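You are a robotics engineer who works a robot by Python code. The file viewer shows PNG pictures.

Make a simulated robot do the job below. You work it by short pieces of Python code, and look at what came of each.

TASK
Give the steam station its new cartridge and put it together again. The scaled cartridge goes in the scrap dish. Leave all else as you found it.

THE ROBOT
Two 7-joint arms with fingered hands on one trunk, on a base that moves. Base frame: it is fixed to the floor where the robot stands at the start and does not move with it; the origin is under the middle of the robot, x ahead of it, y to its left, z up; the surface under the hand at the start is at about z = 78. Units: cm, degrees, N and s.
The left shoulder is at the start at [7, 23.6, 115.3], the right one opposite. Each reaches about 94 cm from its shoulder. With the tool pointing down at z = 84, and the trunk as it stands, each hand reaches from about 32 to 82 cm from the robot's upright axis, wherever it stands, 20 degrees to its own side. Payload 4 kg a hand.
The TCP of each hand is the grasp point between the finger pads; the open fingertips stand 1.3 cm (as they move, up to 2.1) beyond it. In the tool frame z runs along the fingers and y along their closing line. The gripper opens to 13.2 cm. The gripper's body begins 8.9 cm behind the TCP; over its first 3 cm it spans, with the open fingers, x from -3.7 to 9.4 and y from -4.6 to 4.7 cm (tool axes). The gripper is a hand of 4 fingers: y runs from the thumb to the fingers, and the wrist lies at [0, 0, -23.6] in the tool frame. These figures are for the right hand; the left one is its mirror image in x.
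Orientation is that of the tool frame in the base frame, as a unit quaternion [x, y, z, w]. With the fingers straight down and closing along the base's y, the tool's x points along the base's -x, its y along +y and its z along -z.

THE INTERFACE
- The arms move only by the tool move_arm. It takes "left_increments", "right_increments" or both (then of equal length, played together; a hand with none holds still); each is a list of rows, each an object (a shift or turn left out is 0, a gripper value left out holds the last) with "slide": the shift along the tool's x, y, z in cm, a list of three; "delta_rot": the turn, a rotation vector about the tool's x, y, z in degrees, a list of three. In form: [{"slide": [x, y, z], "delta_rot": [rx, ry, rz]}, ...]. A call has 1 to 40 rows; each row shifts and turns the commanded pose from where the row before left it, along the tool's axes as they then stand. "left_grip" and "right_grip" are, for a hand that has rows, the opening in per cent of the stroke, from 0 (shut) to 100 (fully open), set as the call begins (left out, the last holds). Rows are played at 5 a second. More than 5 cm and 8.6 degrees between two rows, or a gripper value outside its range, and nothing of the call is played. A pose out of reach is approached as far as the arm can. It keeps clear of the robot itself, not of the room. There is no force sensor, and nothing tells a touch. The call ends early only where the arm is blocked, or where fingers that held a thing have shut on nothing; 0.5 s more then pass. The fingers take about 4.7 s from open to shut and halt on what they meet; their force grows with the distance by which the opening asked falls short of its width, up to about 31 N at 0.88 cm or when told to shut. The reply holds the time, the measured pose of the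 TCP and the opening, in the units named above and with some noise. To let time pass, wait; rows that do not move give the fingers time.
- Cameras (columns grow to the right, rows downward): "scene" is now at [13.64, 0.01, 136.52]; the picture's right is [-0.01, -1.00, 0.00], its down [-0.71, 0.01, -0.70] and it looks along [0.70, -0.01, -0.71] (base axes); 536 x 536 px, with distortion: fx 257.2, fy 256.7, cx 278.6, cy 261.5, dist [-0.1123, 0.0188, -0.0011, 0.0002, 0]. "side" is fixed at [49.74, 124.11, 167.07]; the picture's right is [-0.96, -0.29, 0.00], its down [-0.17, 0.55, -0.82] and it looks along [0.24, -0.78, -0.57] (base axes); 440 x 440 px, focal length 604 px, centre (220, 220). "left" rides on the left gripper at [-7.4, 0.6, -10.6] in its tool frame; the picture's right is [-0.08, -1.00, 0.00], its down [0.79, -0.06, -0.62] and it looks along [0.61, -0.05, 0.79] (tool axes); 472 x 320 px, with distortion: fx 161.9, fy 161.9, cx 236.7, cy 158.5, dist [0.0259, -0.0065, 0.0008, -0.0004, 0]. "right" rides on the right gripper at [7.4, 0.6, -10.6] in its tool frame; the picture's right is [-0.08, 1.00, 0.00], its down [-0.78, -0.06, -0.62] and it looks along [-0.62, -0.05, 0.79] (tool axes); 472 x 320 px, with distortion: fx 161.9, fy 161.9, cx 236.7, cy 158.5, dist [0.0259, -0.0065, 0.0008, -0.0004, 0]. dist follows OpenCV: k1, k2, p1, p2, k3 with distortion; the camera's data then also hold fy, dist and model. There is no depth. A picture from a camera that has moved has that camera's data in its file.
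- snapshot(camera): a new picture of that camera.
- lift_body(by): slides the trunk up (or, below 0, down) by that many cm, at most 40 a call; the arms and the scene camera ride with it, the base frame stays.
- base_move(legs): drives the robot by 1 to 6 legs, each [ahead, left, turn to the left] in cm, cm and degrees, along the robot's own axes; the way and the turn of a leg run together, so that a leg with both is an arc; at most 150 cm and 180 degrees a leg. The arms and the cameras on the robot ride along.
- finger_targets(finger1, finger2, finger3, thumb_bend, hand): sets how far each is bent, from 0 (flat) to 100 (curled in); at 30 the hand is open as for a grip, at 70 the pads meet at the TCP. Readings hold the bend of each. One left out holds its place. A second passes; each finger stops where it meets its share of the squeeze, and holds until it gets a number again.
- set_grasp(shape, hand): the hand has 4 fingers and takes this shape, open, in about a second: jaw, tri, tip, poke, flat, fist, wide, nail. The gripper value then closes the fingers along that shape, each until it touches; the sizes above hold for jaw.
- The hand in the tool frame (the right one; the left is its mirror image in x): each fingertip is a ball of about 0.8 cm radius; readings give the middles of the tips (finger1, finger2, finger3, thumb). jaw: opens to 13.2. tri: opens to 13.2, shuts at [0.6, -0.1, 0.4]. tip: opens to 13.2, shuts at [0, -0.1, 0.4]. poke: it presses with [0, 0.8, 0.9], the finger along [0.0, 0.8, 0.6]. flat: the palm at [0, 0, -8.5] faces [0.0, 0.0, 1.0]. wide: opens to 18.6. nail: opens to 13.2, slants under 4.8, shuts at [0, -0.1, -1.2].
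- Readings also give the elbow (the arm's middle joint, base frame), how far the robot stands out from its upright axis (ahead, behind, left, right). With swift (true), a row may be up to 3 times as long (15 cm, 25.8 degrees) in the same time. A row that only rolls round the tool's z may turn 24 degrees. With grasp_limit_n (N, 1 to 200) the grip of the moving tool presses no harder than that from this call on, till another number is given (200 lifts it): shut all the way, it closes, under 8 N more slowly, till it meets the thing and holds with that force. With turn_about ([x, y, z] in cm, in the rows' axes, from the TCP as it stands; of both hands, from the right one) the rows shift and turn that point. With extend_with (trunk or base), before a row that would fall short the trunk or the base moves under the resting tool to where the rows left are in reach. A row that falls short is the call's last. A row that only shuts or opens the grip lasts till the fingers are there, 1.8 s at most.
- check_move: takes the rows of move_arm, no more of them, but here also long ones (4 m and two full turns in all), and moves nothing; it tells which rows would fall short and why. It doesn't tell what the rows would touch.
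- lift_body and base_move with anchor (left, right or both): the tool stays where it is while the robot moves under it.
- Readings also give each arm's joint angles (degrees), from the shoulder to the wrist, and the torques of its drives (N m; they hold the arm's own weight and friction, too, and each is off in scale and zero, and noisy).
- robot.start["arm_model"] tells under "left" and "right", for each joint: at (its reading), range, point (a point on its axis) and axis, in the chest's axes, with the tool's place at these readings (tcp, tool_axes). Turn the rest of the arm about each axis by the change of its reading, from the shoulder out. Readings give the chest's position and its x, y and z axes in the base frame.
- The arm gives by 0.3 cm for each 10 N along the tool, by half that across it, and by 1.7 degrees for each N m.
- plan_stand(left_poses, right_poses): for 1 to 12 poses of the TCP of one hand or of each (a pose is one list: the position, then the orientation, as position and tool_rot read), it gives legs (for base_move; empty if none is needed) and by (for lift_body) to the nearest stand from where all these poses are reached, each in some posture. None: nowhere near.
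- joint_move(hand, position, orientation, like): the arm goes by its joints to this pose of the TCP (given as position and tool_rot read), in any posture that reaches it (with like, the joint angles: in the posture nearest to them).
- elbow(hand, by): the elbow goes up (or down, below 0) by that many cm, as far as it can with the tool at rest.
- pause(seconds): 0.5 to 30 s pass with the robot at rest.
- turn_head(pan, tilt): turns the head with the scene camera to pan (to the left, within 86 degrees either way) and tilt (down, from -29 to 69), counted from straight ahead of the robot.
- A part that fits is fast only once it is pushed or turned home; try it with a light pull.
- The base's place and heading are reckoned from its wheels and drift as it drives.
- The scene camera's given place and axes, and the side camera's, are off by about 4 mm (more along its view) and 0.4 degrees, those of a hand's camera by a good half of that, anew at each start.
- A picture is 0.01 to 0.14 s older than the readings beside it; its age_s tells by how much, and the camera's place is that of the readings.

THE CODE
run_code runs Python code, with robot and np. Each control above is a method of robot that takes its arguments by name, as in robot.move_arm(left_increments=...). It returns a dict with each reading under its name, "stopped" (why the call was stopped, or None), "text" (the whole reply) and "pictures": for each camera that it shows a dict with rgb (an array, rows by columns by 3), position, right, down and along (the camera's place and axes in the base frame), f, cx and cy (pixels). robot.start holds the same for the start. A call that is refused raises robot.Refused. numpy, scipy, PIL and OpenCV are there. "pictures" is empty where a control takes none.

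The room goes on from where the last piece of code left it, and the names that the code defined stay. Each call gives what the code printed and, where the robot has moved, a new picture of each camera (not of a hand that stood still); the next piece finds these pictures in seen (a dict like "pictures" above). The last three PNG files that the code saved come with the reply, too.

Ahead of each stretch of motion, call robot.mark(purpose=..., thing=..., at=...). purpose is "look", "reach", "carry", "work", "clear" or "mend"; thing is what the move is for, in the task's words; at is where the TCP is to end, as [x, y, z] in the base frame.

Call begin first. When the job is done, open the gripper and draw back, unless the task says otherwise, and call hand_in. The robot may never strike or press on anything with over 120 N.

Request:
begin()

```text
The code runs in /workdir/runs/start0.
clock: 0.0
left_position: [40.56, 26.77, 103.78]
left_tool_rot: [0.0, 1.0, 0.0, -0.001]
left_opening: 13.17
left_shape: jaw
left_bend: [30.0, 30.0, 30.0, 30.0]
left_fingertips: [[-2.32, 7.37, 0.55], [-0.03, 7.41, 0.57], [2.35, 7.41, 0.46], [-0.05, -7.59, 0.33]]
left_joint angles: [147.4, 51.1, -121.2, 126.4, -83.8, 36.2, -112.4]
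left_joint torques: [12.02, -6.29, 7.12, -4.3, -0.17, -0.11, 0.07]
left_elbow: [21.25, 49.12, 134.52]
right_position: [54.08, -15.41, 104.97]
right_tool_rot: [0.0, 1.0, -0.001, -0.001]
right_opening: 13.2
right_shape: jaw
right_bend: [30.0, 30.0, 30.0, 30.0]
right_fingertips: [[2.32, 7.36, 0.5], [0.04, 7.37, 0.47], [-2.34, 7.38, 0.54], [0.02, -7.44, 0.42]]
right_joint angles: [130.9, 25.0, -114.6, 92.5, -83.7, 36.1, 61.4]
right_joint torques: [28.68, -0.03, 5.77, -3.75, 0.01, -0.04, 0.09]
right_elbow: [32.37, -35.56, 135.87]
trunk travel left (down, up): [-63.2, 30.8]
robot x, y, heading: [-0.24, 0.12, 0.0]
stands out: [59.5, 28.8, 56.8, 43.5]
chest position: [0.37, 0.13, 115.28]
chest axes: [[1.0, 0.0, -0.0032], [0.0, 1.0, -0.0006], [0.0032, 0.0006, 1.0]]
head pan, tilt: [-0.5, 45.3]
at 0 s; pictures: scene, right, left, side
```

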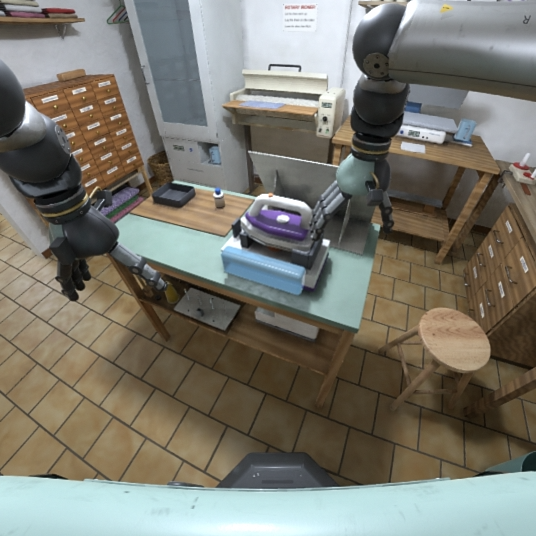

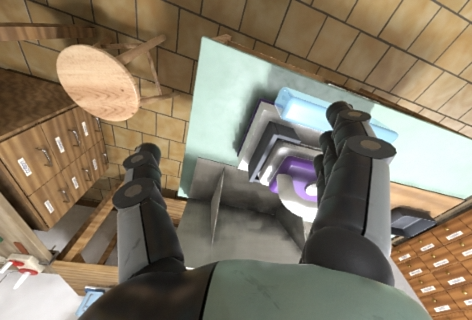

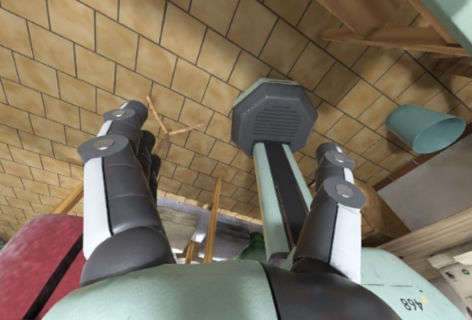

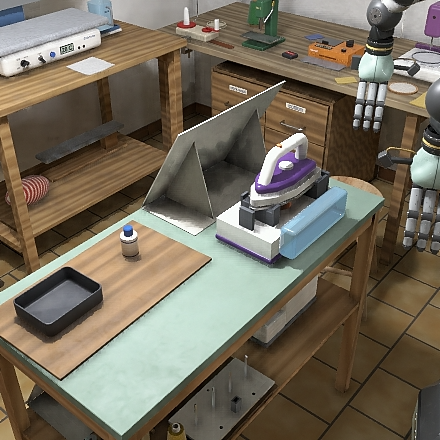

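```python
import numpy as np, cv2
from PIL import Image
print(robot.start.keys())
for k,v in robot.start['pictures'].items():
    print(k, {a:(b if a!='rgb' else b.shape) for a,b in v.items()})
def crop(p,box,scale,name):
    im=Image.fromarray(p['rgb'] if isinstance(p,dict) else p).crop(box)
    im=im.resize((int(im.width*scale),int(im.height*scale)),Image.BICUBIC); im.save(name)
P=robot.start['pictures']
crop(P['scene'],(200,140,400,320),5,'a.png')
crop(P['side'],(190,110,380,290),5,'b.png')
crop(P['right'],(200,60,420,240),4.5,'c.png')
print(robot.start['arm_model'])
```

```text
dict_keys(['stopped', 'text', 'clock', 'left_position', 'left_tool_rot', 'left_opening', 'left_shape', 'left_bend', 'left_fingertips', 'left_joint angles', 'left_joint torques', 'left_elbow', 'right_position', 'right_tool_rot', 'right_opening', 'right_shape', 'right_bend', 'right_fingertips', 'right_joint angles', 'right_joint torques', 'right_elbow', 'trunk travel left (down, up)', 'robot x, y, heading', 'stands out', 'chest position', 'chest axes', 'head pan, tilt', 'pictures', 'arm_model'])
scene {'position': array([1.3640e+01, 1.0000e-02, 1.3652e+02]), 'right': array([-9.4e-03, -1.0e+00,  6.0e-04]), 'down': array([-0.7127,  0.0063, -0.7015]), 'along': array([ 0.7014, -0.0071, -0.7127]), 'f': 257.2, 'cx': 278.6, 'cy': 261.5, 'fy': 256.7, 'dist': array([-0.1123,  0.0188, -0.0011,  0.0002,  0.    ]), 'model': 'radial', 'age_s': 0.025, 'rgb': (536, 536, 3)}
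right {'position': array([ 46.84, -14.77, 115.57]), 'right': array([ 0.0782,  0.997 , -0.0013]), 'down': array([ 0.7867, -0.061 ,  0.6144]), 'along': array([ 0.6124, -0.0491, -0.789 ]), 'f': 161.9, 'cx': 236.7, 'cy': 158.5, 'fy': 161.9, 'dist': array([ 0.0259, -0.0065,  0.0008, -0.0004,  0.    ]), 'model': 'radial', 'age_s': 0.022, 'rgb': (320, 472, 3)}
left {'position': array([ 47.91,  27.25, 114.4 ]), 'right': array([ 7.910e-02, -9.968e-01,  4.000e-04]), 'down': array([-0.7842, -0.062 ,  0.6174]), 'along': array([-0.6154, -0.0492, -0.7867]), 'f': 161.9, 'cx': 236.7, 'cy': 158.5, 'fy': 161.9, 'dist': array([ 0.0259, -0.0065,  0.0008, -0.0004,  0.    ]), 'model': 'radial', 'age_s': 0.021, 'rgb': (320, 472, 3)}
side {'position': array([ 49.74, 124.11, 167.07]), 'right': array([-0.9574, -0.2888,  0.    ]), 'down': array([-0.1657,  0.5493, -0.819 ]), 'along': array([ 0.2366, -0.7841, -0.5738]), 'f': 604.4, 'cx': 220.0, 'cy': 220.0, 'age_s': 0.102, 'rgb': (440, 440, 3)}
{'left': {'at': [147.43, 51.1, -121.23, 126.37, -83.75, 36.25, -112.44], 'range': [[-66.0, 170.0], [-23.0, 147.0], [-147.0, 147.0], [2.0, 144.0], [-84.0, 84.0], [-115.0, 115.0], [-172.0, 172.0]], 'point': [[6.63, 16.16, 0.06], [6.63, 23.48, 0.06], [10.13, 31.59, 5.59], [20.8, 48.82, 19.39], [35.46, 24.74, 18.85], [39.79, 26.52, 12.54], [39.82, 26.53, 7.04]], 'axis': [[0.0, -1.0, -0.0006], [-0.8444, -0.0003, 0.5357], [-0.3363, -0.778, -0.5307], [0.5059, 0.3261, -0.7986], [-0.7419, -0.3079, -0.5956], [-0.3825, 0.924, -0.0013], [-0.0055, -0.0009, 1.0]], 'slides': [False, False, False, False, False, False, False], 'tcp': [39.92, 26.55, -11.09], 'tool_axes': [[-1.0, -0.0009, -0.0055], [-0.0009, 1.0, 0.0009], [0.0055, 0.0009, -1.0]]}, 'right': {'at': [130.94, 25.0, -114.57, 92.48, -83.7, 36.08, 61.43], 'range': [[-66.0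, 170.0], [-23.0, 147.0], [-147.0, 147.0], [2.0, 144.0], [-84.0, 84.0], [-115.0, 115.0], [-172.0, 172.0]], 'point': [[6.63, -16.3, 0.04], [6.63, -23.62, 0.03], [13.74, -28.03, 6.24], [32.11, -35.73, 20.54], [49.26, -13.36, 20.0], [53.35, -15.57, 13.68], [53.38, -15.57, 8.18]], 'axis': [[0.0, -1.0, -0.0006], [0.6576, 0.0005, -0.7533], [0.6827, -0.423, 0.5958], [-0.4657, 0.3764, 0.8009], [0.7065, -0.3869, 0.5926], [0.4786, 0.878, 0.0027], [0.0052, 0.0002, -1.0]], 'slides': [False, False, False, False, False, False, False], 'tcp': [53.47, -15.56, -9.96], 'tool_axes': [[-1.0, 0.0004, -0.0052], [0.0004, 1.0, 0.0002], [0.0052, 0.0002, -1.0]]}}
at 0 s; pictures: a.png, b.png, c.png
```

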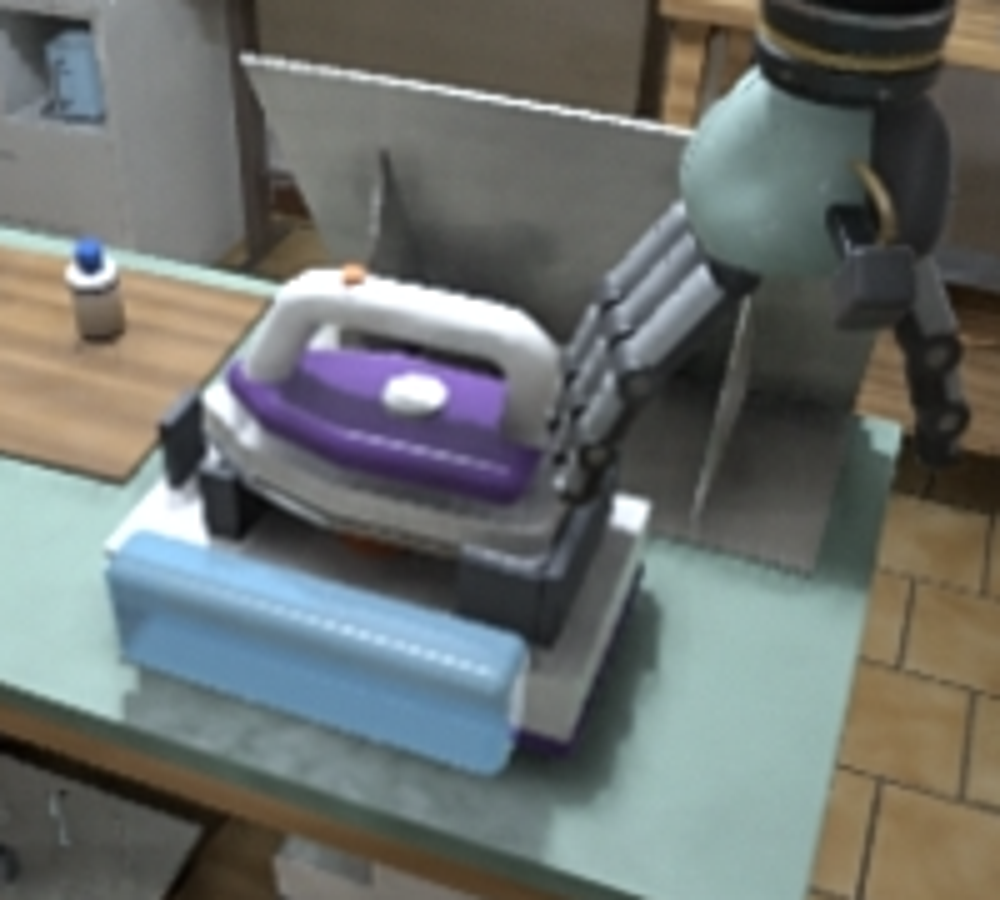

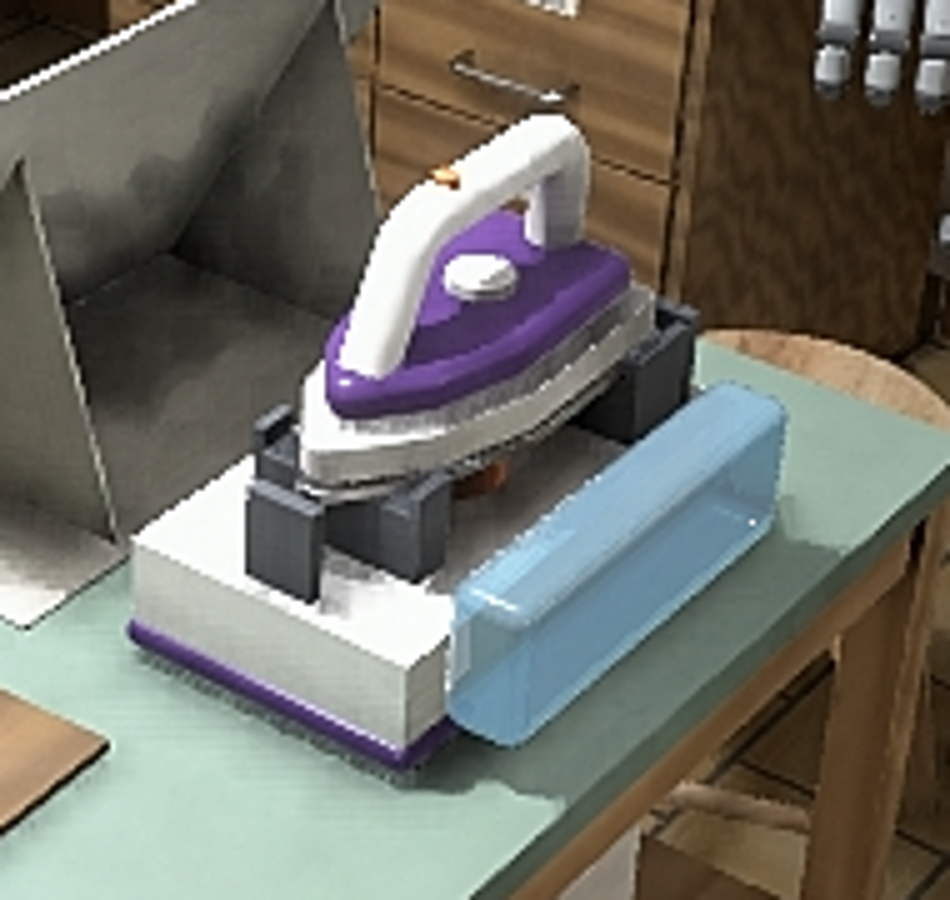

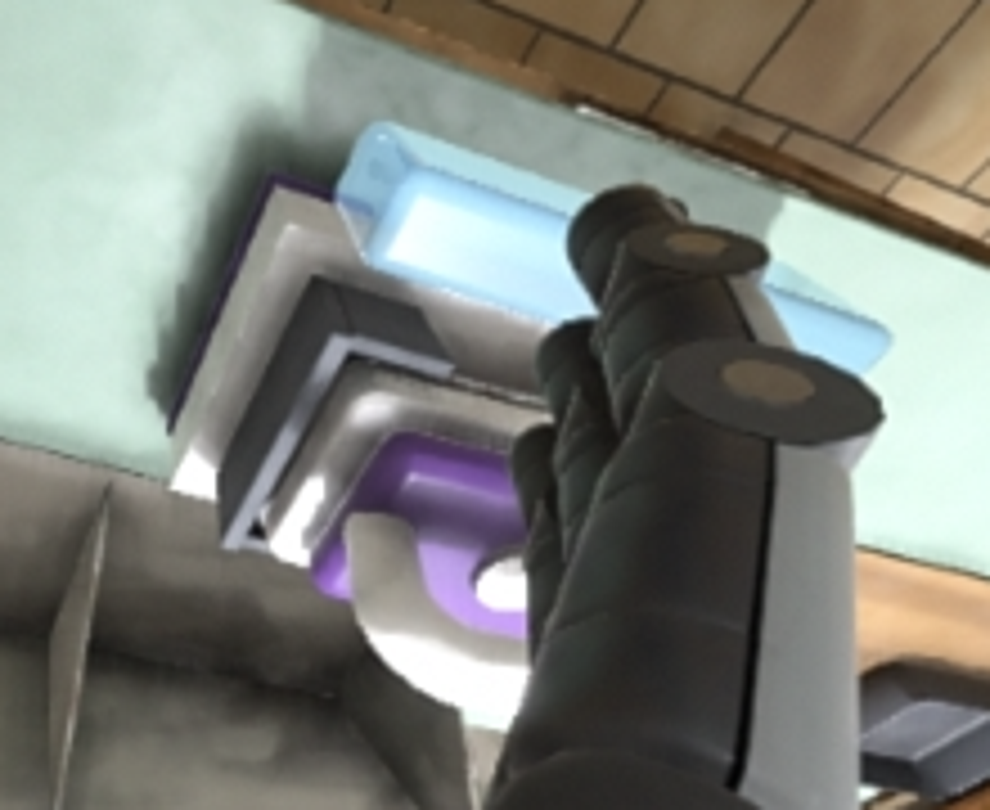

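```python
from scipy.spatial.transform import Rotation as Rot
def snap(cam,n=1):
    ps=[robot.snapshot(camera=cam)['pictures'][cam] for _ in range(n)]
    p=dict(ps[-1]); p['rgb']=np.mean([q['rgb'].astype(float) for q in ps],0).round().astype(np.uint8)
    for k in ('position','right','down','along'): p[k]=np.mean([q[k] for q in ps],0)
    return p
def KD(p):
    K=np.array([[p['f'],0,p['cx']],[0,p.get('fy',p['f']),p['cy']],[0,0,1.]])
    return K,np.array(p.get('dist',np.zeros(5)),float)
def ray(p,uv):
    K,D=KD(p)
    x=cv2.undistortPointsIter(np.array([[uv]],float),K,D,None,None,(3,100,1e-10))[0,0]
    d=x[0]*np.array(p['right'])+x[1]*np.array(p['down'])+np.array(p['along'])
    return np.array(p['position']),d/np.linalg.norm(d)
def onz(p,uv,z):
    o,d=ray(p,uv); return o+d*(z-o[2])/d[2]
def proj(p,X):
    K,D=KD(p); X=np.atleast_2d(np.array(X,float))-p['position']
    c=np.stack([X@p['right'],X@p['down'],X@p['along']],1)
    return cv2.projectPoints(c,np.zeros(3),np.zeros(3),K,D)[0][:,0]
def tri(*obs):
    A=np.zeros((3,3));b=np.zeros(3);rs=[]
    for p,uv in obs:
        o,d=ray(p,uv);M=np.eye(3)-np.outer(d,d);A+=M;b+=M@o;rs.append((o,M))
    X=np.linalg.solve(A,b)
    return X.round(2),[round(float(np.linalg.norm(M@(X-o))),2) for o,M in rs]
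from PIL import ImageDraw
def zoom(p,box,scale,name,pts=None,step=10,lines=None,gamma=1):
    a=p['rgb']
    if gamma!=1: a=(255*(a/255.)**gamma).astype(np.uint8)
    im=Image.fromarray(a).crop(box)
    im=im.resize((int(im.width*scale),int(im.height*scale)),Image.BICUBIC)
    d=ImageDraw.Draw(im)
    T=lambda u,v:((u+.5-box[0])*scale,(v+.5-box[1])*scale)
    for u in range((box[0]//step+1)*step,box[2],step):
        x=T(u,0)[0]; d.line([x,0,x,8],fill='red'); d.text((x-8,9),str(u),fill='red')
    for v in range((box[1]//step+1)*step,box[3],step):
        y=T(0,v)[1]; d.line([0,y,8,y],fill='red'); d.text((10,y-5),str(v),fill='red')
    if pts is not None:
        for u,v in proj(p,pts):
            x,y=T(u,v); d.ellipse([x-2,y-2,x+2,y+2],fill='red')
    if lines is not None:
        for L in lines:
            d.line([T(u,v) for u,v in proj(p,L)],fill='red')
    im.save(name)
S0=snap('scene',8); D0=snap('side',8); R0=snap('right',8)
zoom(S0,(140,165,250,245),9,'a.png')
zoom(D0,(0,200,160,360),6,'b.png')
zoom(S0,(210,180,340,305),8,'c.png')
```

```text
at 0 s; pictures: a.png, b.png, c.png
```

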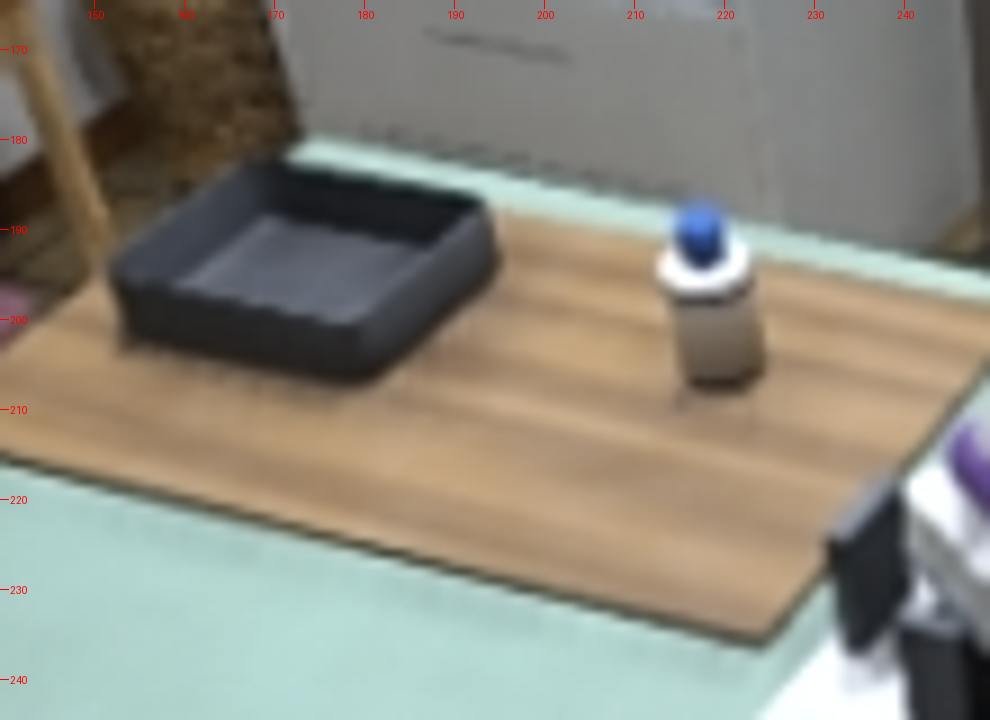

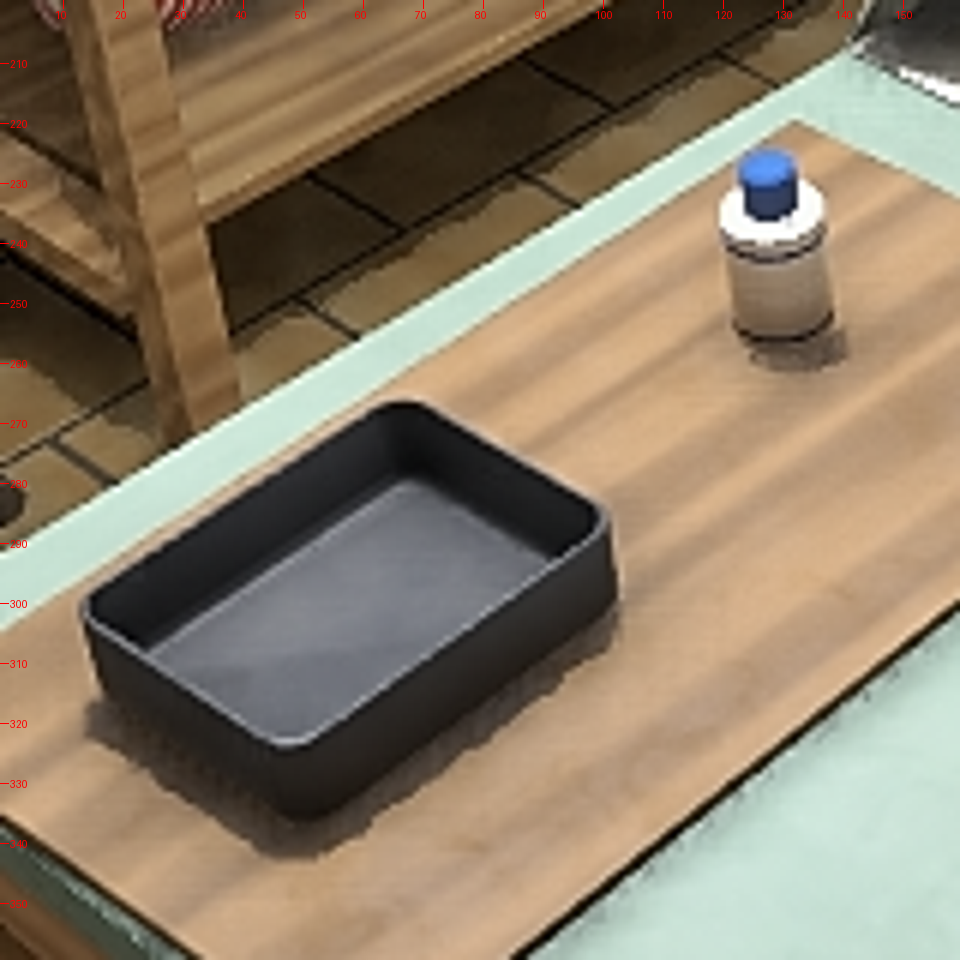

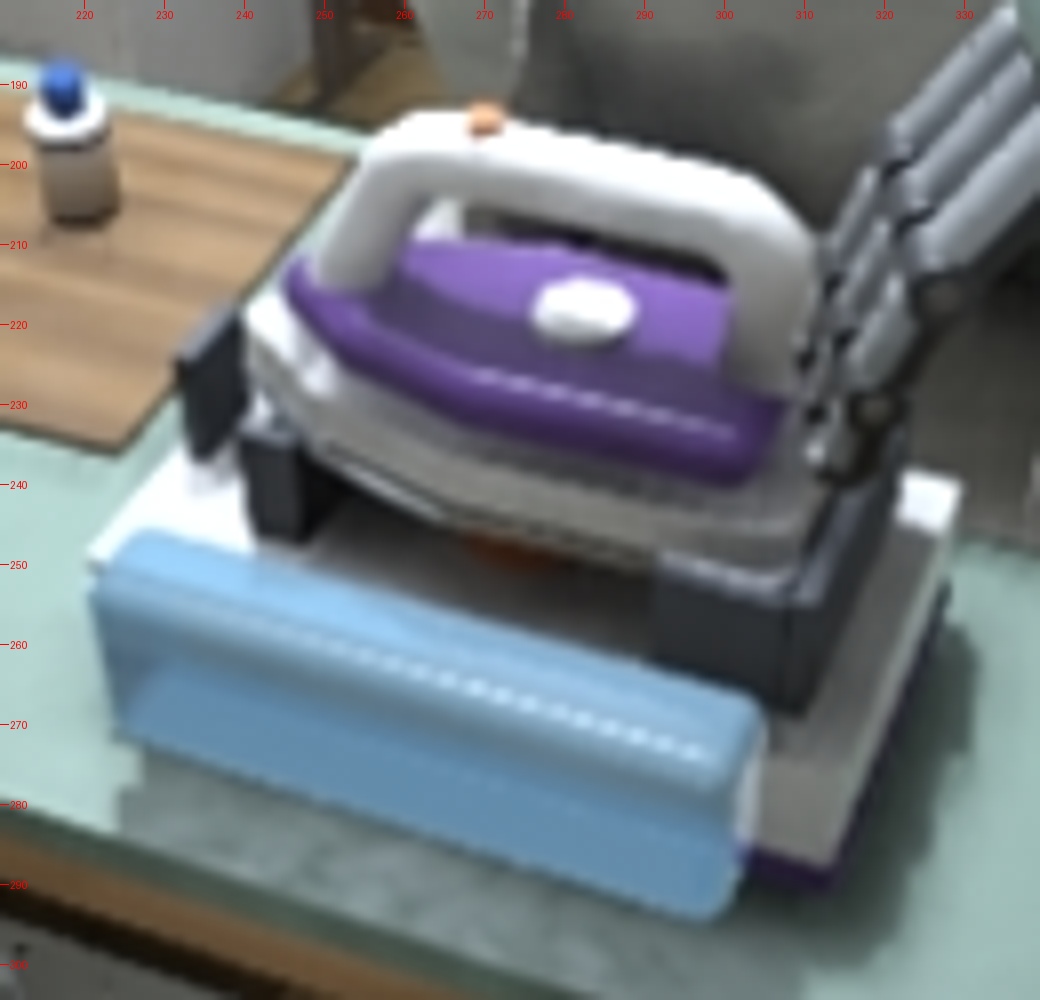

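```python
zoom(D0,(205,120,355,275),7,'a.png')
zoom(D0,(120,60,400,330),3.8,'b.png',step=20)
zoom(S0,(90,130,410,350),3.4,'c.png',step=20)
```

```text
at 0 s; pictures: a.png, b.png, c.png
```

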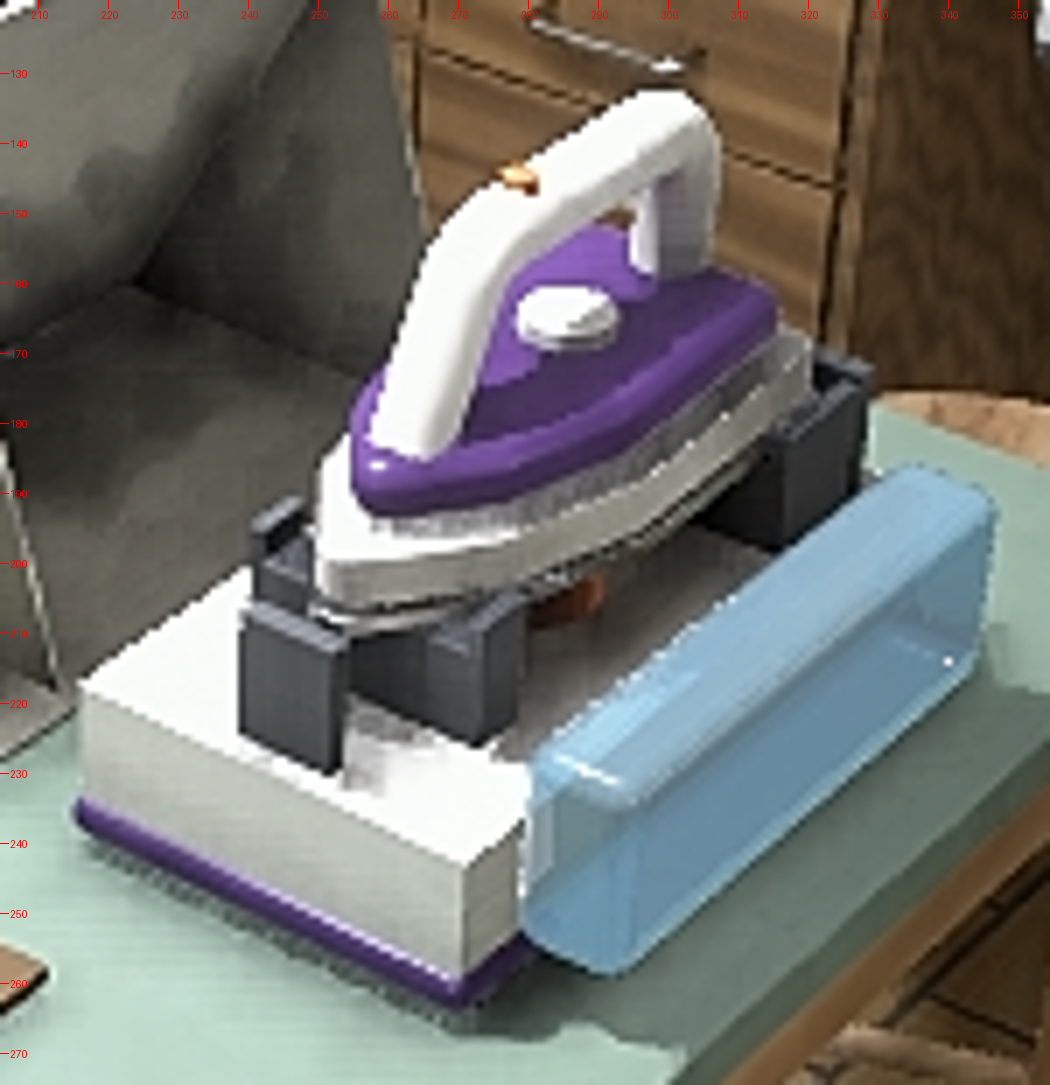

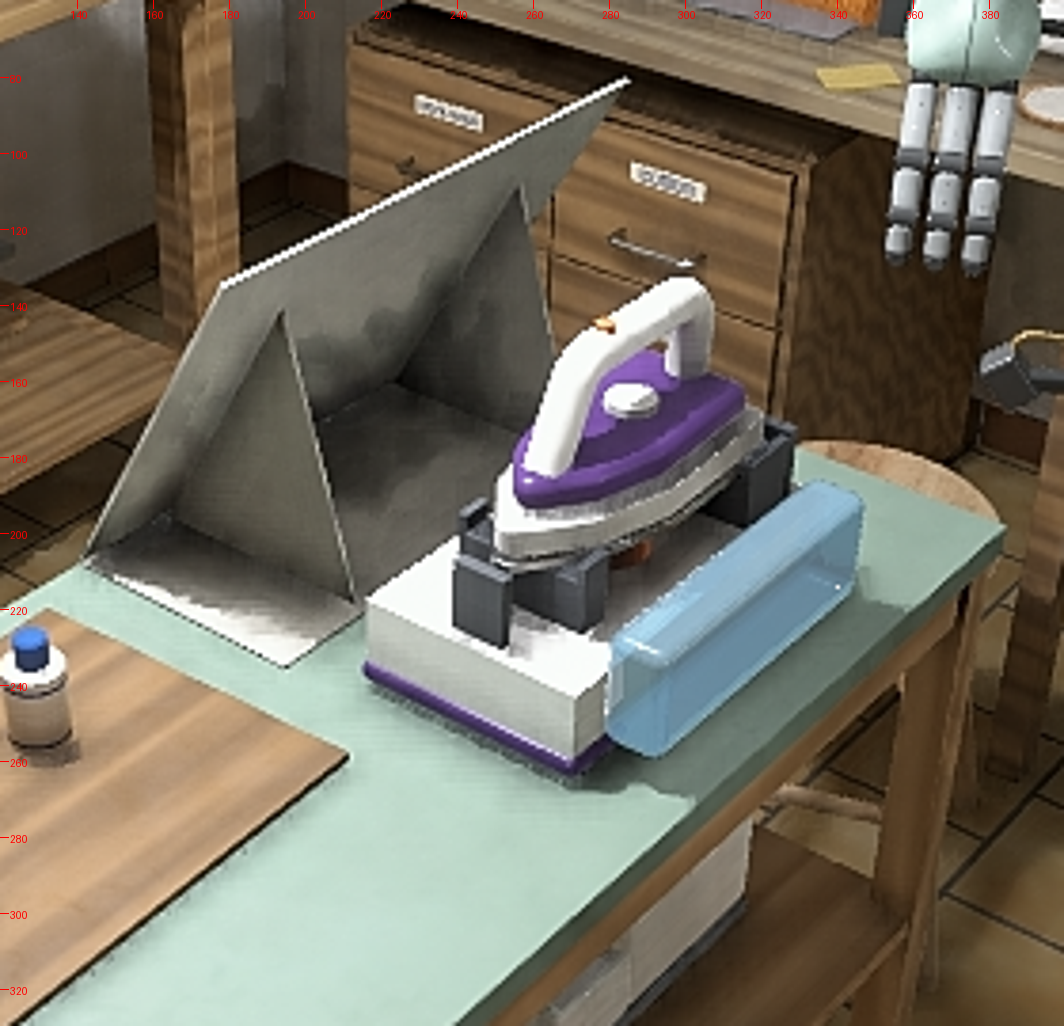

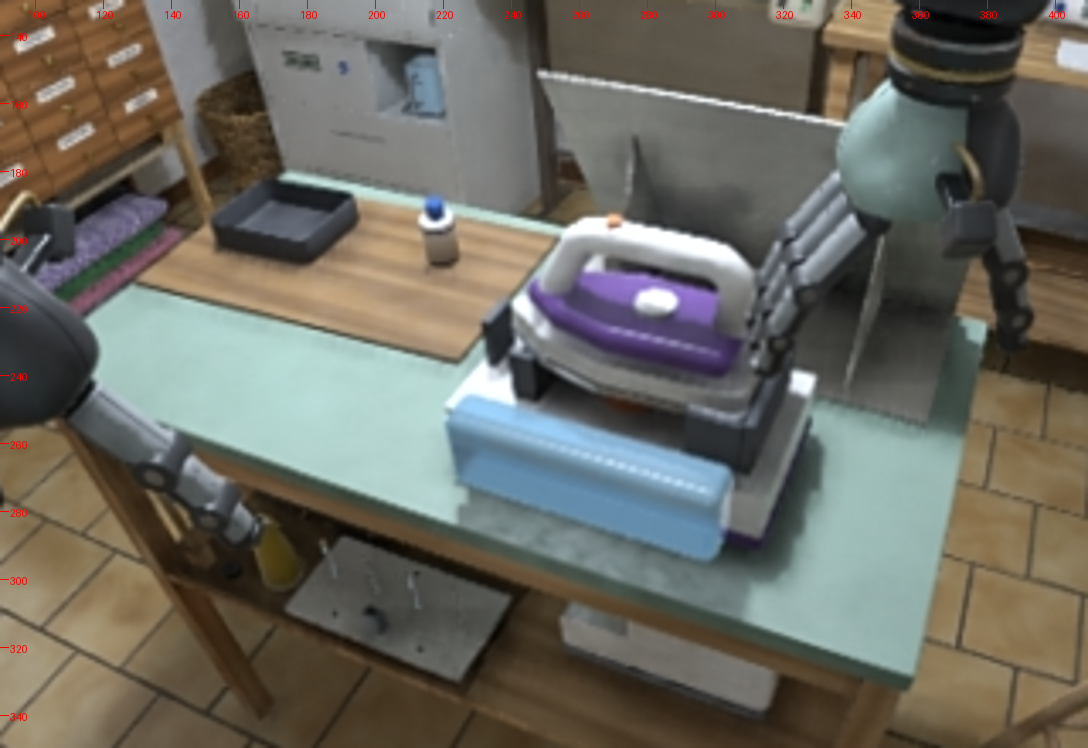

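```python
pts={
'button':((270,194.2),(278.6,144.5)),
'dial':((282.5,217.5),(285.5,163.5)),
'knobtop':((217.2,188.7),(127.3,226.8)),
'matcorner':((224,235.3),(211,258.5)),
'matfar':((253.5,199),(132,219.3)),
'tablecorner':((357,328.5),(384,197.5)),
'boardtopL':((247.5,150.8),(177.8,134.5)),
'stationNL':((220.5,248.5),(270.8,243)),
'nosestopN':((232,224),(252.5,211.5)),
'heelcornerN':((309.5,254),(328.5,172.5)),
}
for k,(a,b) in pts.items(): print(k,tri((S0,a),(D0,b)))
for k,uv in {'tc':(384,197.5),'e1':(240,329),'far':(141,208),'far2':(0,291),'boardbase':(194.5,235),'boardbasefar':(141.5,208)}.items(): print(k,onz(D0,uv,78))
for k,uv in {'tc':(357,328.5),'farR':(379,224),'farL':(173,180),'e1':(150,260.5),'boardbaseR':(361.5,254)}.items(): print(k,onz(S0,uv,78))
```

```text
button (array([ 72.61,   1.67, 101.54]), [0.02, 0.02])
dial (array([71.29, -1.61, 95.01]), [0.06, 0.06])
knobtop (array([102.42,  22.82,  86.59]), [0.01, 0.01])
matcorner (array([83.81, 18.65, 78.52]), [0.08, 0.08])
matfar (array([107.71,   9.59,  78.63]), [0.1, 0.1])
tablecorner (array([ 46.88, -20.63,  77.93]), [0.09, 0.09])
boardtopL (array([ 94.43,   9.05, 104.45]), [0.01, 0.01])
stationNL (array([70.18, 16.84, 84.71]), [0.05, 0.05])
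nosestopN (array([75.45, 13.33, 89.89]), [0.02, 0.02])
heelcornerN (array([61.54, -8.43, 90.38]), [0.13, 0.13])
tc [ 46.9504536  -20.63404127  78.        ]
e1 [71.34833509 38.36185258 78.        ]
far [108.05555142   3.13389456  78.        ]
far2 [124.93342399  42.4259522   78.        ]
boardbase [90.64968521 10.42997627 78.        ]
boardbasefar [107.92902099   3.09572661  78.        ]
tc [ 46.75008782 -20.55627484  78.        ]
farR [ 90.97723182 -39.05845563  78.        ]
farL [127.20781573  50.13496594  78.        ]
e1 [72.03457188 41.82981295 78.        ]
boardbaseR [ 74.48323975 -28.18822613  78.        ]
at 0 s; pictures: none, as the robot has not moved
```

```python
TH=np.radians(-22.6); O=np.array([46.9,-20.6,0]); U=np.array([np.cos(TH),np.sin(TH),0]); V=np.array([-np.sin(TH),np.cos(TH),0]); Z=np.array([0,0,1.])
def tt(X): X=np.array(X,float)-O; return np.array([X@U,X@V,X@Z]).round(2)
def W(u,v,z): return O+u*U+v*V+z*Z
for k,(a,b) in pts.items(): print(k,tt(tri((S0,a),(D0,b))[0]))
print('st far-left',tt(onz(D0,(215.8,217.2),84.7)),'st far right',tt(onz(S0,(329.5,240),84.7)))
print('dish', [tt(onz(D0,uv,82.3)) for uv in [(12,301),(66,264.5),(102.5,286),(47.5,325.5)]])
print('dish', [tt(onz(S0,uv,82.3)) for uv in [(168,181.5),(194.5,186.5),(179,201),(150.5,195.5)]])
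def ortho(p,z,u0,u1,v0,v1,res=25):
    us=np.arange(u1,u0,-1/res); vs=np.arange(v1,v0,-1/res)
    uu,vv=np.meshgrid(us,vs,indexing='ij')
    X=O+uu[...,None]*U+vv[...,None]*V+z*Z
    c=X-p['position']; x=(c@p['right'])/(c@p['along']); y=(c@p['down'])/(c@p['along'])
    K,D=KD(p); r2=x*x+y*y; rad=1+D[0]*r2+D[1]*r2**2+D[4]*r2**3
    xd=x*rad+2*D[2]*x*y+D[3]*(r2+2*x*x); yd=y*rad+D[2]*(r2+2*y*y)+2*D[3]*x*y
    im=cv2.remap(p['rgb'],(K[0,0]*xd+K[0,2]).astype(np.float32),(K[1,1]*yd+K[1,2]).astype(np.float32),cv2.INTER_CUBIC)
    im=Image.fromarray(im); d=ImageDraw.Draw(im)
    st=1 if res>=40 else 2
    for u in range(int(np.ceil(u0/st))*st,int(u1)+1,st):
        y=(u1-u)*res; d.line([0,y,8,y],fill='red'); d.text((10,y-5),str(u),fill='red')
        for v in range(int(np.ceil(v0/st))*st,int(v1)+1,st):
            x=(v1-v)*res; d.rectangle([x,y,x+1,y+1],fill='red')
    for v in range(int(np.ceil(v0/st))*st,int(v1)+1,st):
        x=(v1-v)*res; d.line([x,0,x,8],fill='red'); d.text((x-5,10),str(v),fill='red')
    return im
def stack(ims,name,ax=0):
    Image.fromarray(np.concatenate([np.array(i) for i in ims],ax)).save(name)
stack([ortho(p,100,8,22,12,44,28) for p in (S0,D0,R0)],'a.png')
stack([ortho(p,90,5,25,12,46,22) for p in (S0,D0,R0)],'b.png')
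zoom(R0,(225,75,345,235),6.5,'c.png')
```

```text
button [ 15.18  30.44 101.54]
dial [15.22 26.9  95.01]
knobtop [34.57 61.42 86.59]
matcorner [18.99 50.42 78.52]
matfar [44.54 51.24 78.63]
tablecorner [-1.000e-02 -4.000e-02  7.793e+01]
boardtopL [ 32.49  45.64 104.45]
stationNL [ 7.1  43.51 84.71]
nosestopN [13.32 42.3  89.89]
heelcornerN [ 8.84 16.86 90.38]
st far-left [23.14 43.56 84.7 ] st far right [23.26 14.27 84.7 ]
dish [array([38.4 , 90.64, 82.3 ]), array([39.24, 76.05, 82.3 ]), array([27.57, 75.74, 82.3 ]), array([27.05, 90.4 , 82.3 ])]
dish [array([38.76, 90.86, 82.3 ]), array([39.07, 76.5 , 82.3 ]), array([27.22, 75.52, 82.3 ]), array([26.49, 90.  , 82.3 ])]
at 0 s; pictures: a.png, b.png, c.png
```

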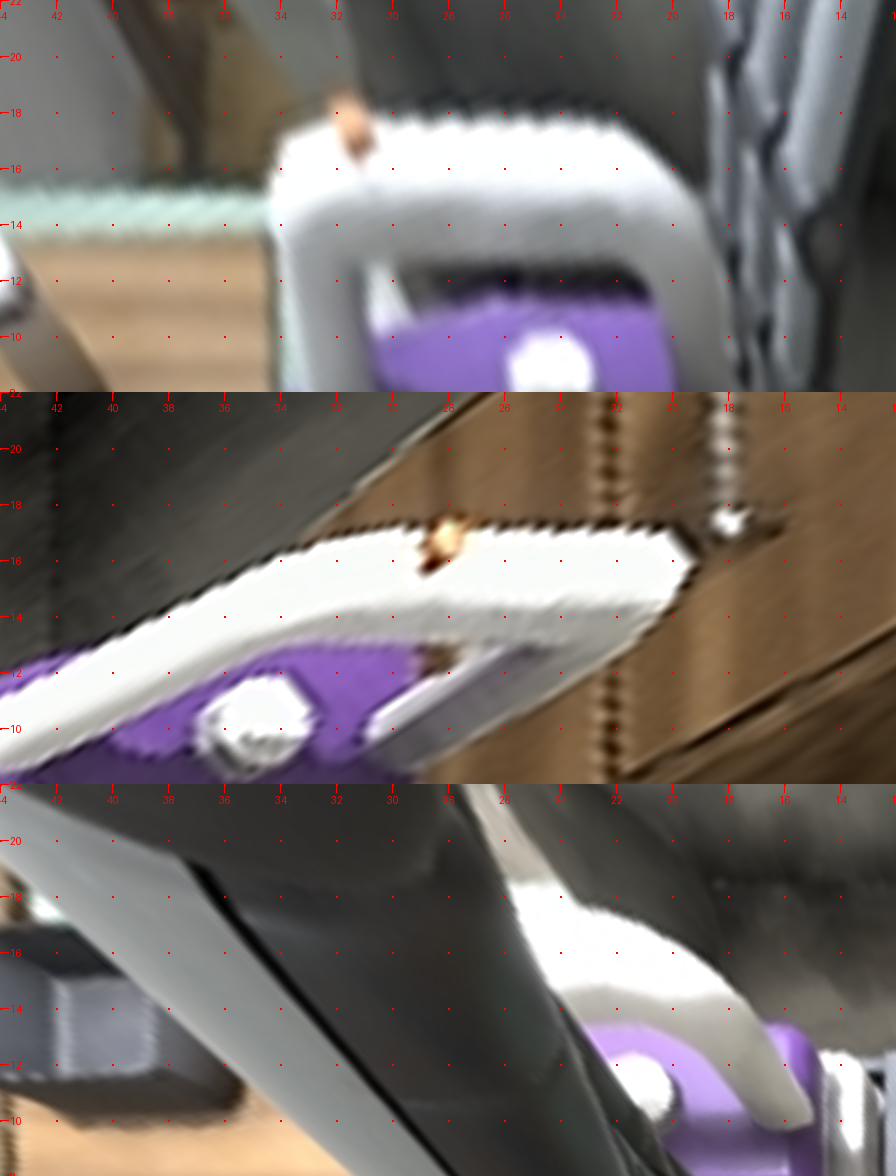

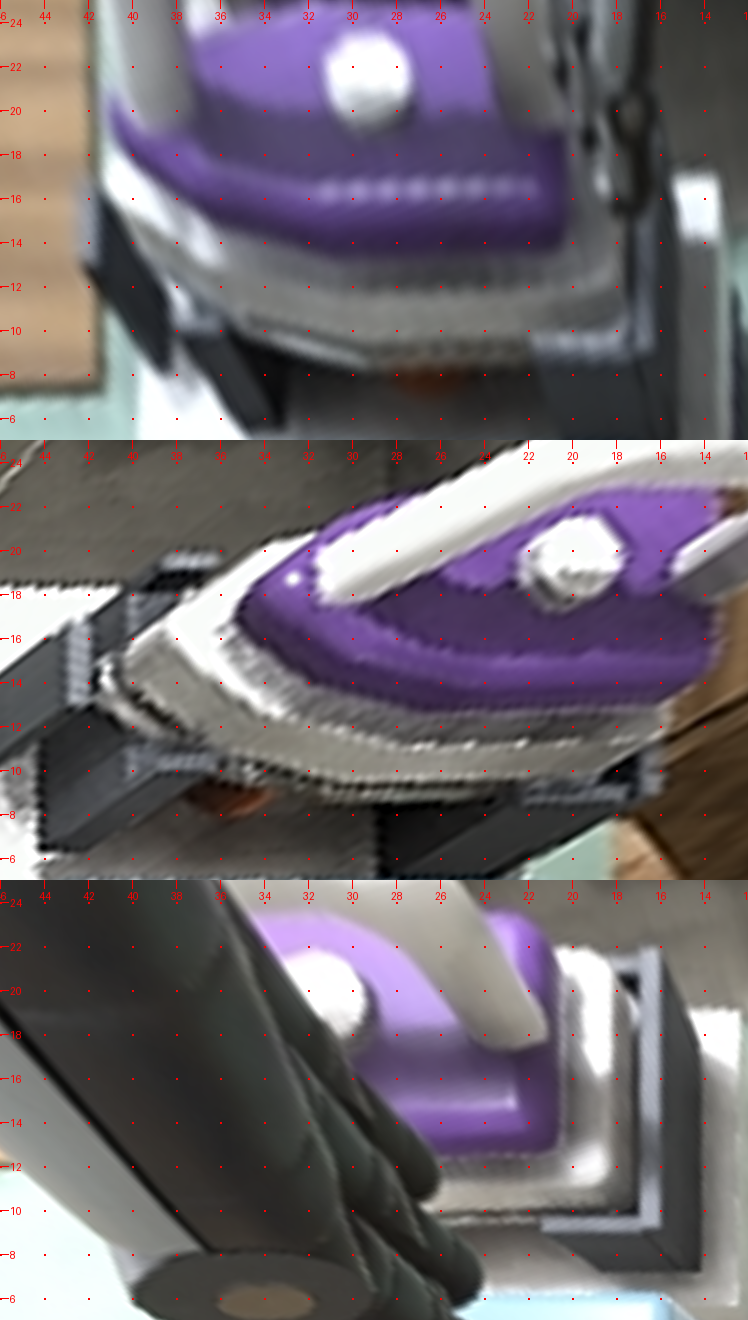

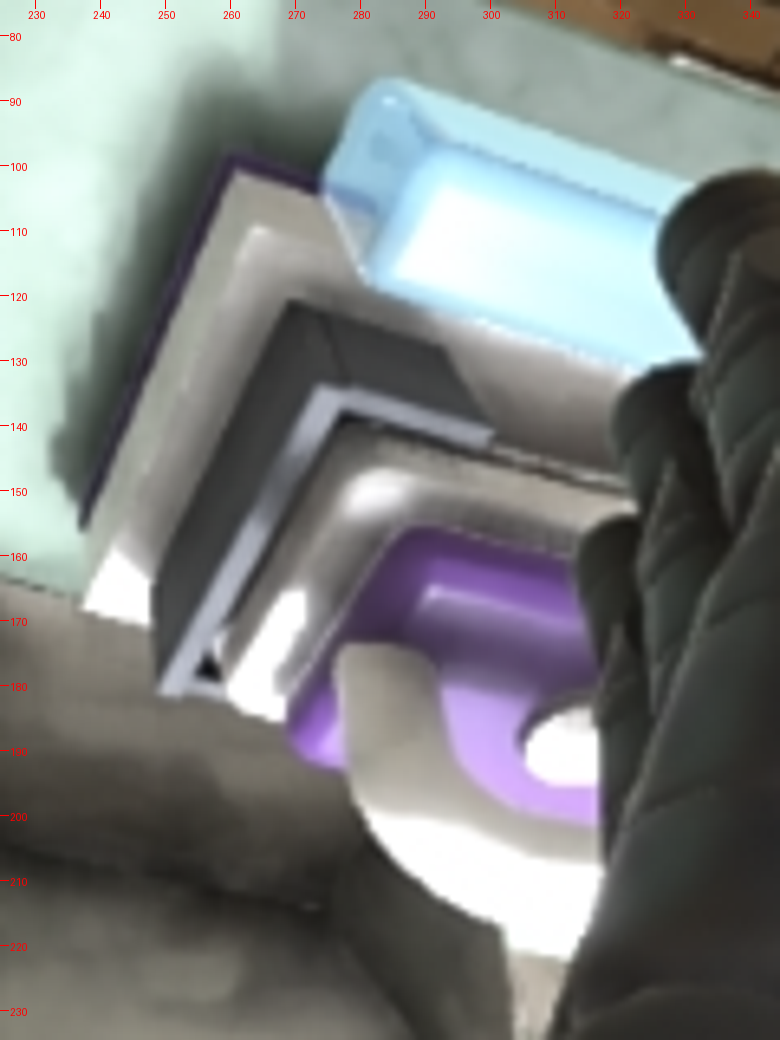

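```python
from scipy.optimize import least_squares
AM=robot.start['arm_model']
def fk(h,q,allpts=False):
    m=AM[h]; R=np.eye(3); t=np.zeros(3); P=[]
    for i in range(7):
        a=np.array(m['axis'][i]); a=a/np.linalg.norm(a); p=np.array(m['point'][i])
        P.append(R@p+t)
        Ri=Rot.from_rotvec(a*np.radians(q[i]-m['at'][i])).as_matrix()
        t=t+R@(p-Ri@p); R=R@Ri
    out=(R@np.array(m['tcp'])+t, R@np.array(m['tool_axes']).T)
    return out+(np.array(P),) if allpts else out
def ik(h,p,R,q0=None,w=0.02):
    m=AM[h]; rg=np.array(m['range']); q0=np.array(m['at'] if q0 is None else q0,float)
    q0=np.clip(q0,rg[:,0]+.5,rg[:,1]-.5)
    mid=rg.mean(1); half=(rg[:,1]-rg[:,0])/2
    def f(q):
        a,B=fk(h,q)
        return np.r_[a-p,Rot.from_matrix(B@R.T).as_rotvec()*30,w*(q-q0)/50,w*10*((q-mid)/half)**6]
    s=least_squares(f,q0,bounds=(rg[:,0],rg[:,1]))
    return s.x.round(0),round(float(np.linalg.norm(s.fun[:6])),2),fk(h,s.x,True)[2][3].round(0)
def down(yaw):  # yaw 0: tool y along +y
    return Rot.from_euler('z',yaw,degrees=True).as_matrix()@np.diag([-1.,1,-1])
print('base front',onz(S0,(278,453),20),onz(S0,(278,453),30))
for (su,sv) in [(-36,50)]:
  for lift in (0,10,20):
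    print('stand',su,sv,lift)
    c=np.array([su+0.6,sv,115.3+lift])
    for nm,h,p,yaws in [('iron','right',(15.15,27,100),(90,-90)),('hold','right',(12,-3,108),(90,-90)),('sock','left',(15.15,29,87),(0,-45,-90,-135,180)),('new','left',(34.6,61.4,86),(0,-45,-90,-135,180)),('dish','left',(33,82,87),(0,-45,-90,-135,180))]:
        for y in yaws: print(' ',nm,y,*ik(h,np.array(p)-c,down(y)))
```

```text
base front [25.69404397  0.062141   20.        ] [24.65953968  0.05766615 30.        ]
stand -36 50 0
  iron 90 [ 137.   35. -129.  107.  -71.   33.  -26.] 0.0 [ 28. -42.  21.]
  iron -90 [ 137.   36. -128.  107.  -72.   33.  154.] 0.0 [ 28. -42.  20.]
  hold 90 [ 151.   56. -147.   85.  -84.   28.  -73.] 7.03 [ 19. -51.  17.]
  hold -90 [ 151.   56. -147.   85.  -84.   28.  107.] 7.04 [ 19. -51.  17.]
  sock 0 [ 100.  -23. -100.   53.  -82.   15. -103.] 1.83 [37.  7.  5.]
  sock -45 [ 100.  -23. -100.   53.  -82.   15. -148.] 1.83 [37.  7.  5.]
  sock -90 [ 115.  -23. -122.   68.  -53.   36. -172.] 2.55 [35.  7. 12.]
  sock -135 [ 134.  -23. -147.   84.    4.   43. -172.] 10.59 [31.  8. 20.]
  sock 180 [  89.  -23. -147.   13.   84.  111. -157.] 13.98 [38.  8. -3.]
  new 0 [ 102.   -4. -136.   36.  -69.   45. -136.] 0.01 [41. 19.  5.]
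  new -45 [ 107.   -3. -146.   46.  -54.   50. -167.] 0.01 [40. 20.  8.]
  new -90 [ 121.    1. -147.   80.  -35.   31. -172.] 10.89 [38. 22. 16.]
  new -135 [ 136.  -16. -147.  106.  -30.   12. -172.] 26.67 [31. 12. 22.]
  new 180 [ 115.  -20. -147.  141.  -84.  -55. -172.] 37.68 [37. 10. 11.]
  dish 0 [ 107.   21. -134.   49.  -70.   36. -151.] 0.0 [39. 34.  8.]
  dish -45 [ 116.   22. -147.   69.  -50.   35. -172.] 3.51 [37. 35. 12.]
  dish -90 [ 126.   17. -147.   97.  -47.   14. -172.] 19.36 [35. 32. 18.]
  dish -135 [ 126.    1. -147.  128.  -60.  -22. -172.] 33.0 [36. 22. 19.]
  dish 180 [ 116.  -12. -147.  144.  -84.  -45. -172.] 39.86 [38. 15. 12.]
stand -36 50 10
  iron 90 [ 123.   39. -125.  109.  -69.   19.  -24.] 0.0 [ 32. -43.  14.]
  iron -90 [ 121.   39. -123.  109.  -71.   19.  156.] 0.0 [ 32. -44.  14.]
  hold 90 [ 145.   61. -147.   88.  -84.   23.  -74.] 1.77 [ 19. -53.  13.]
  hold -90 [ 145.   61. -147.   88.  -84.   23.  106.] 1.78 [ 19. -53.  13.]
  sock 0 [  83.  -23.  -95.   47.  -81.   -3. -110.] 2.13 [37.  7. -4.]
  sock -45 [  83.  -23.  -95.   47.  -81.   -3. -155.] 2.13 [37.  7. -4.]
  sock -90 [ 104.  -23. -126.   67.  -50.   25. -172.] 3.52 [37.  8.  6.]
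  sock -135 [ 124.  -23. -147.   86.   -3.   31. -172.] 13.96 [34.  8. 16.]
  sock 180 [  75.  -23. -147.    2.   84.  114. -162.] 17.06 [ 36.   8. -10.]
  new 0 [  90.   -7. -139.   27.  -63.   42. -136.] 0.01 [41. 17. -2.]
  new -45 [  95.   -5. -146.   38.  -50.   45. -167.] 0.01 [41. 19.  0.]
  new -90 [ 110.   -0. -147.   76.  -35.   23. -172.] 11.64 [40. 22. 10.]
  new -135 [ 123.  -16. -147.  104.  -38.    1. -172.] 27.41 [35. 12. 16.]
  new 180 [ 106.  -20. -147.  134.  -84.  -53. -172.] 37.85 [38. 10.  7.]
  dish 0 [  95.   20. -129.   44.  -65.   30. -151.] 0.0 [40. 33.  1.]
  dish -45 [ 105.   21. -147.   63.  -45.   32. -172.] 2.85 [39. 34.  6.]
  dish -90 [ 114.   16. -147.   92.  -46.    6. -172.] 19.4 [39. 31. 11.]
  dish -135 [ 112.    3. -147.  123.  -67.  -32. -172.] 32.79 [40. 23. 11.]
  dish 180 [ 111.  -11. -147.  144.  -84.  -46. -172.] 40.1 [39. 15. 10.]
stand -36 50 20
  iron 90 [ 106.   40. -121.  106.  -67.    7.  -26.] 0.0 [ 34. -44.   6.]
  iron -90 [ 105.   41. -118.  105.  -69.    6.  153.] 0.0 [ 34. -44.   6.]
  hold 90 [ 130.   69. -138.   90.  -81.   13.  -73.] 0.0 [ 19. -55.   8.]
  hold -90 [ 130.   69. -138.   90.  -81.   13.  107.] 0.0 [ 19. -55.   8.]
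  sock 0 [  61.  -23.  -70.   35.  -78.  -40. -133.] 2.94 [ 34.   7. -14.]
  sock -45 [  65.  -23.  -81.   36.  -77.  -28. -172.] 2.96 [ 35.   7. -12.]
  sock -90 [  93.  -23. -133.   64.  -43.   18. -172.] 5.21 [38.  8. -1.]
  sock -135 [ 112.  -23. -147.   86.  -11.   19. -172.] 17.38 [37.  8. 10.]
  sock 180 [ 125.  -23. -147.   86.   10.   40. -172.] 36.27 [34.  8. 16.]
  new 0 [  78.   -9. -147.   19.  -50.   43. -128.] 1.02 [39. 16. -9.]
  new -45 [  79.   -9. -147.   21.  -49.   43. -172.] 1.03 [40. 17. -9.]
  new -90 [  98.   -1. -147.   70.  -35.   16. -172.] 13.14 [41. 21.  3.]
  new -135 [ 110.  -15. -147.   99.  -45.   -9. -172.] 28.98 [39. 13.  9.]
  new 180 [  98.  -18. -147.  127.  -84.  -52. -172.] 39.34 [39. 11.  2.]
  dish 0 [  81.   13. -134.   26.  -57.   35. -152.] 0.01 [40. 29. -7.]
  dish -45 [  91.   18. -147.   52.  -38.   30. -172.] 2.85 [40. 33. -2.]
  dish -90 [ 102.   14. -147.   84.  -44.    1. -172.] 20.09 [41. 30.  5.]
  dish -135 [  99.    4. -147.  115.  -70.  -39. -172.] 33.54 [41. 24.  3.]
  dish 180 [ 103.   -9. -147.  138.  -84.  -47. -172.] 41.94 [40. 16.  5.]
at 0 s; pictures: none, as the robot has not moved
```

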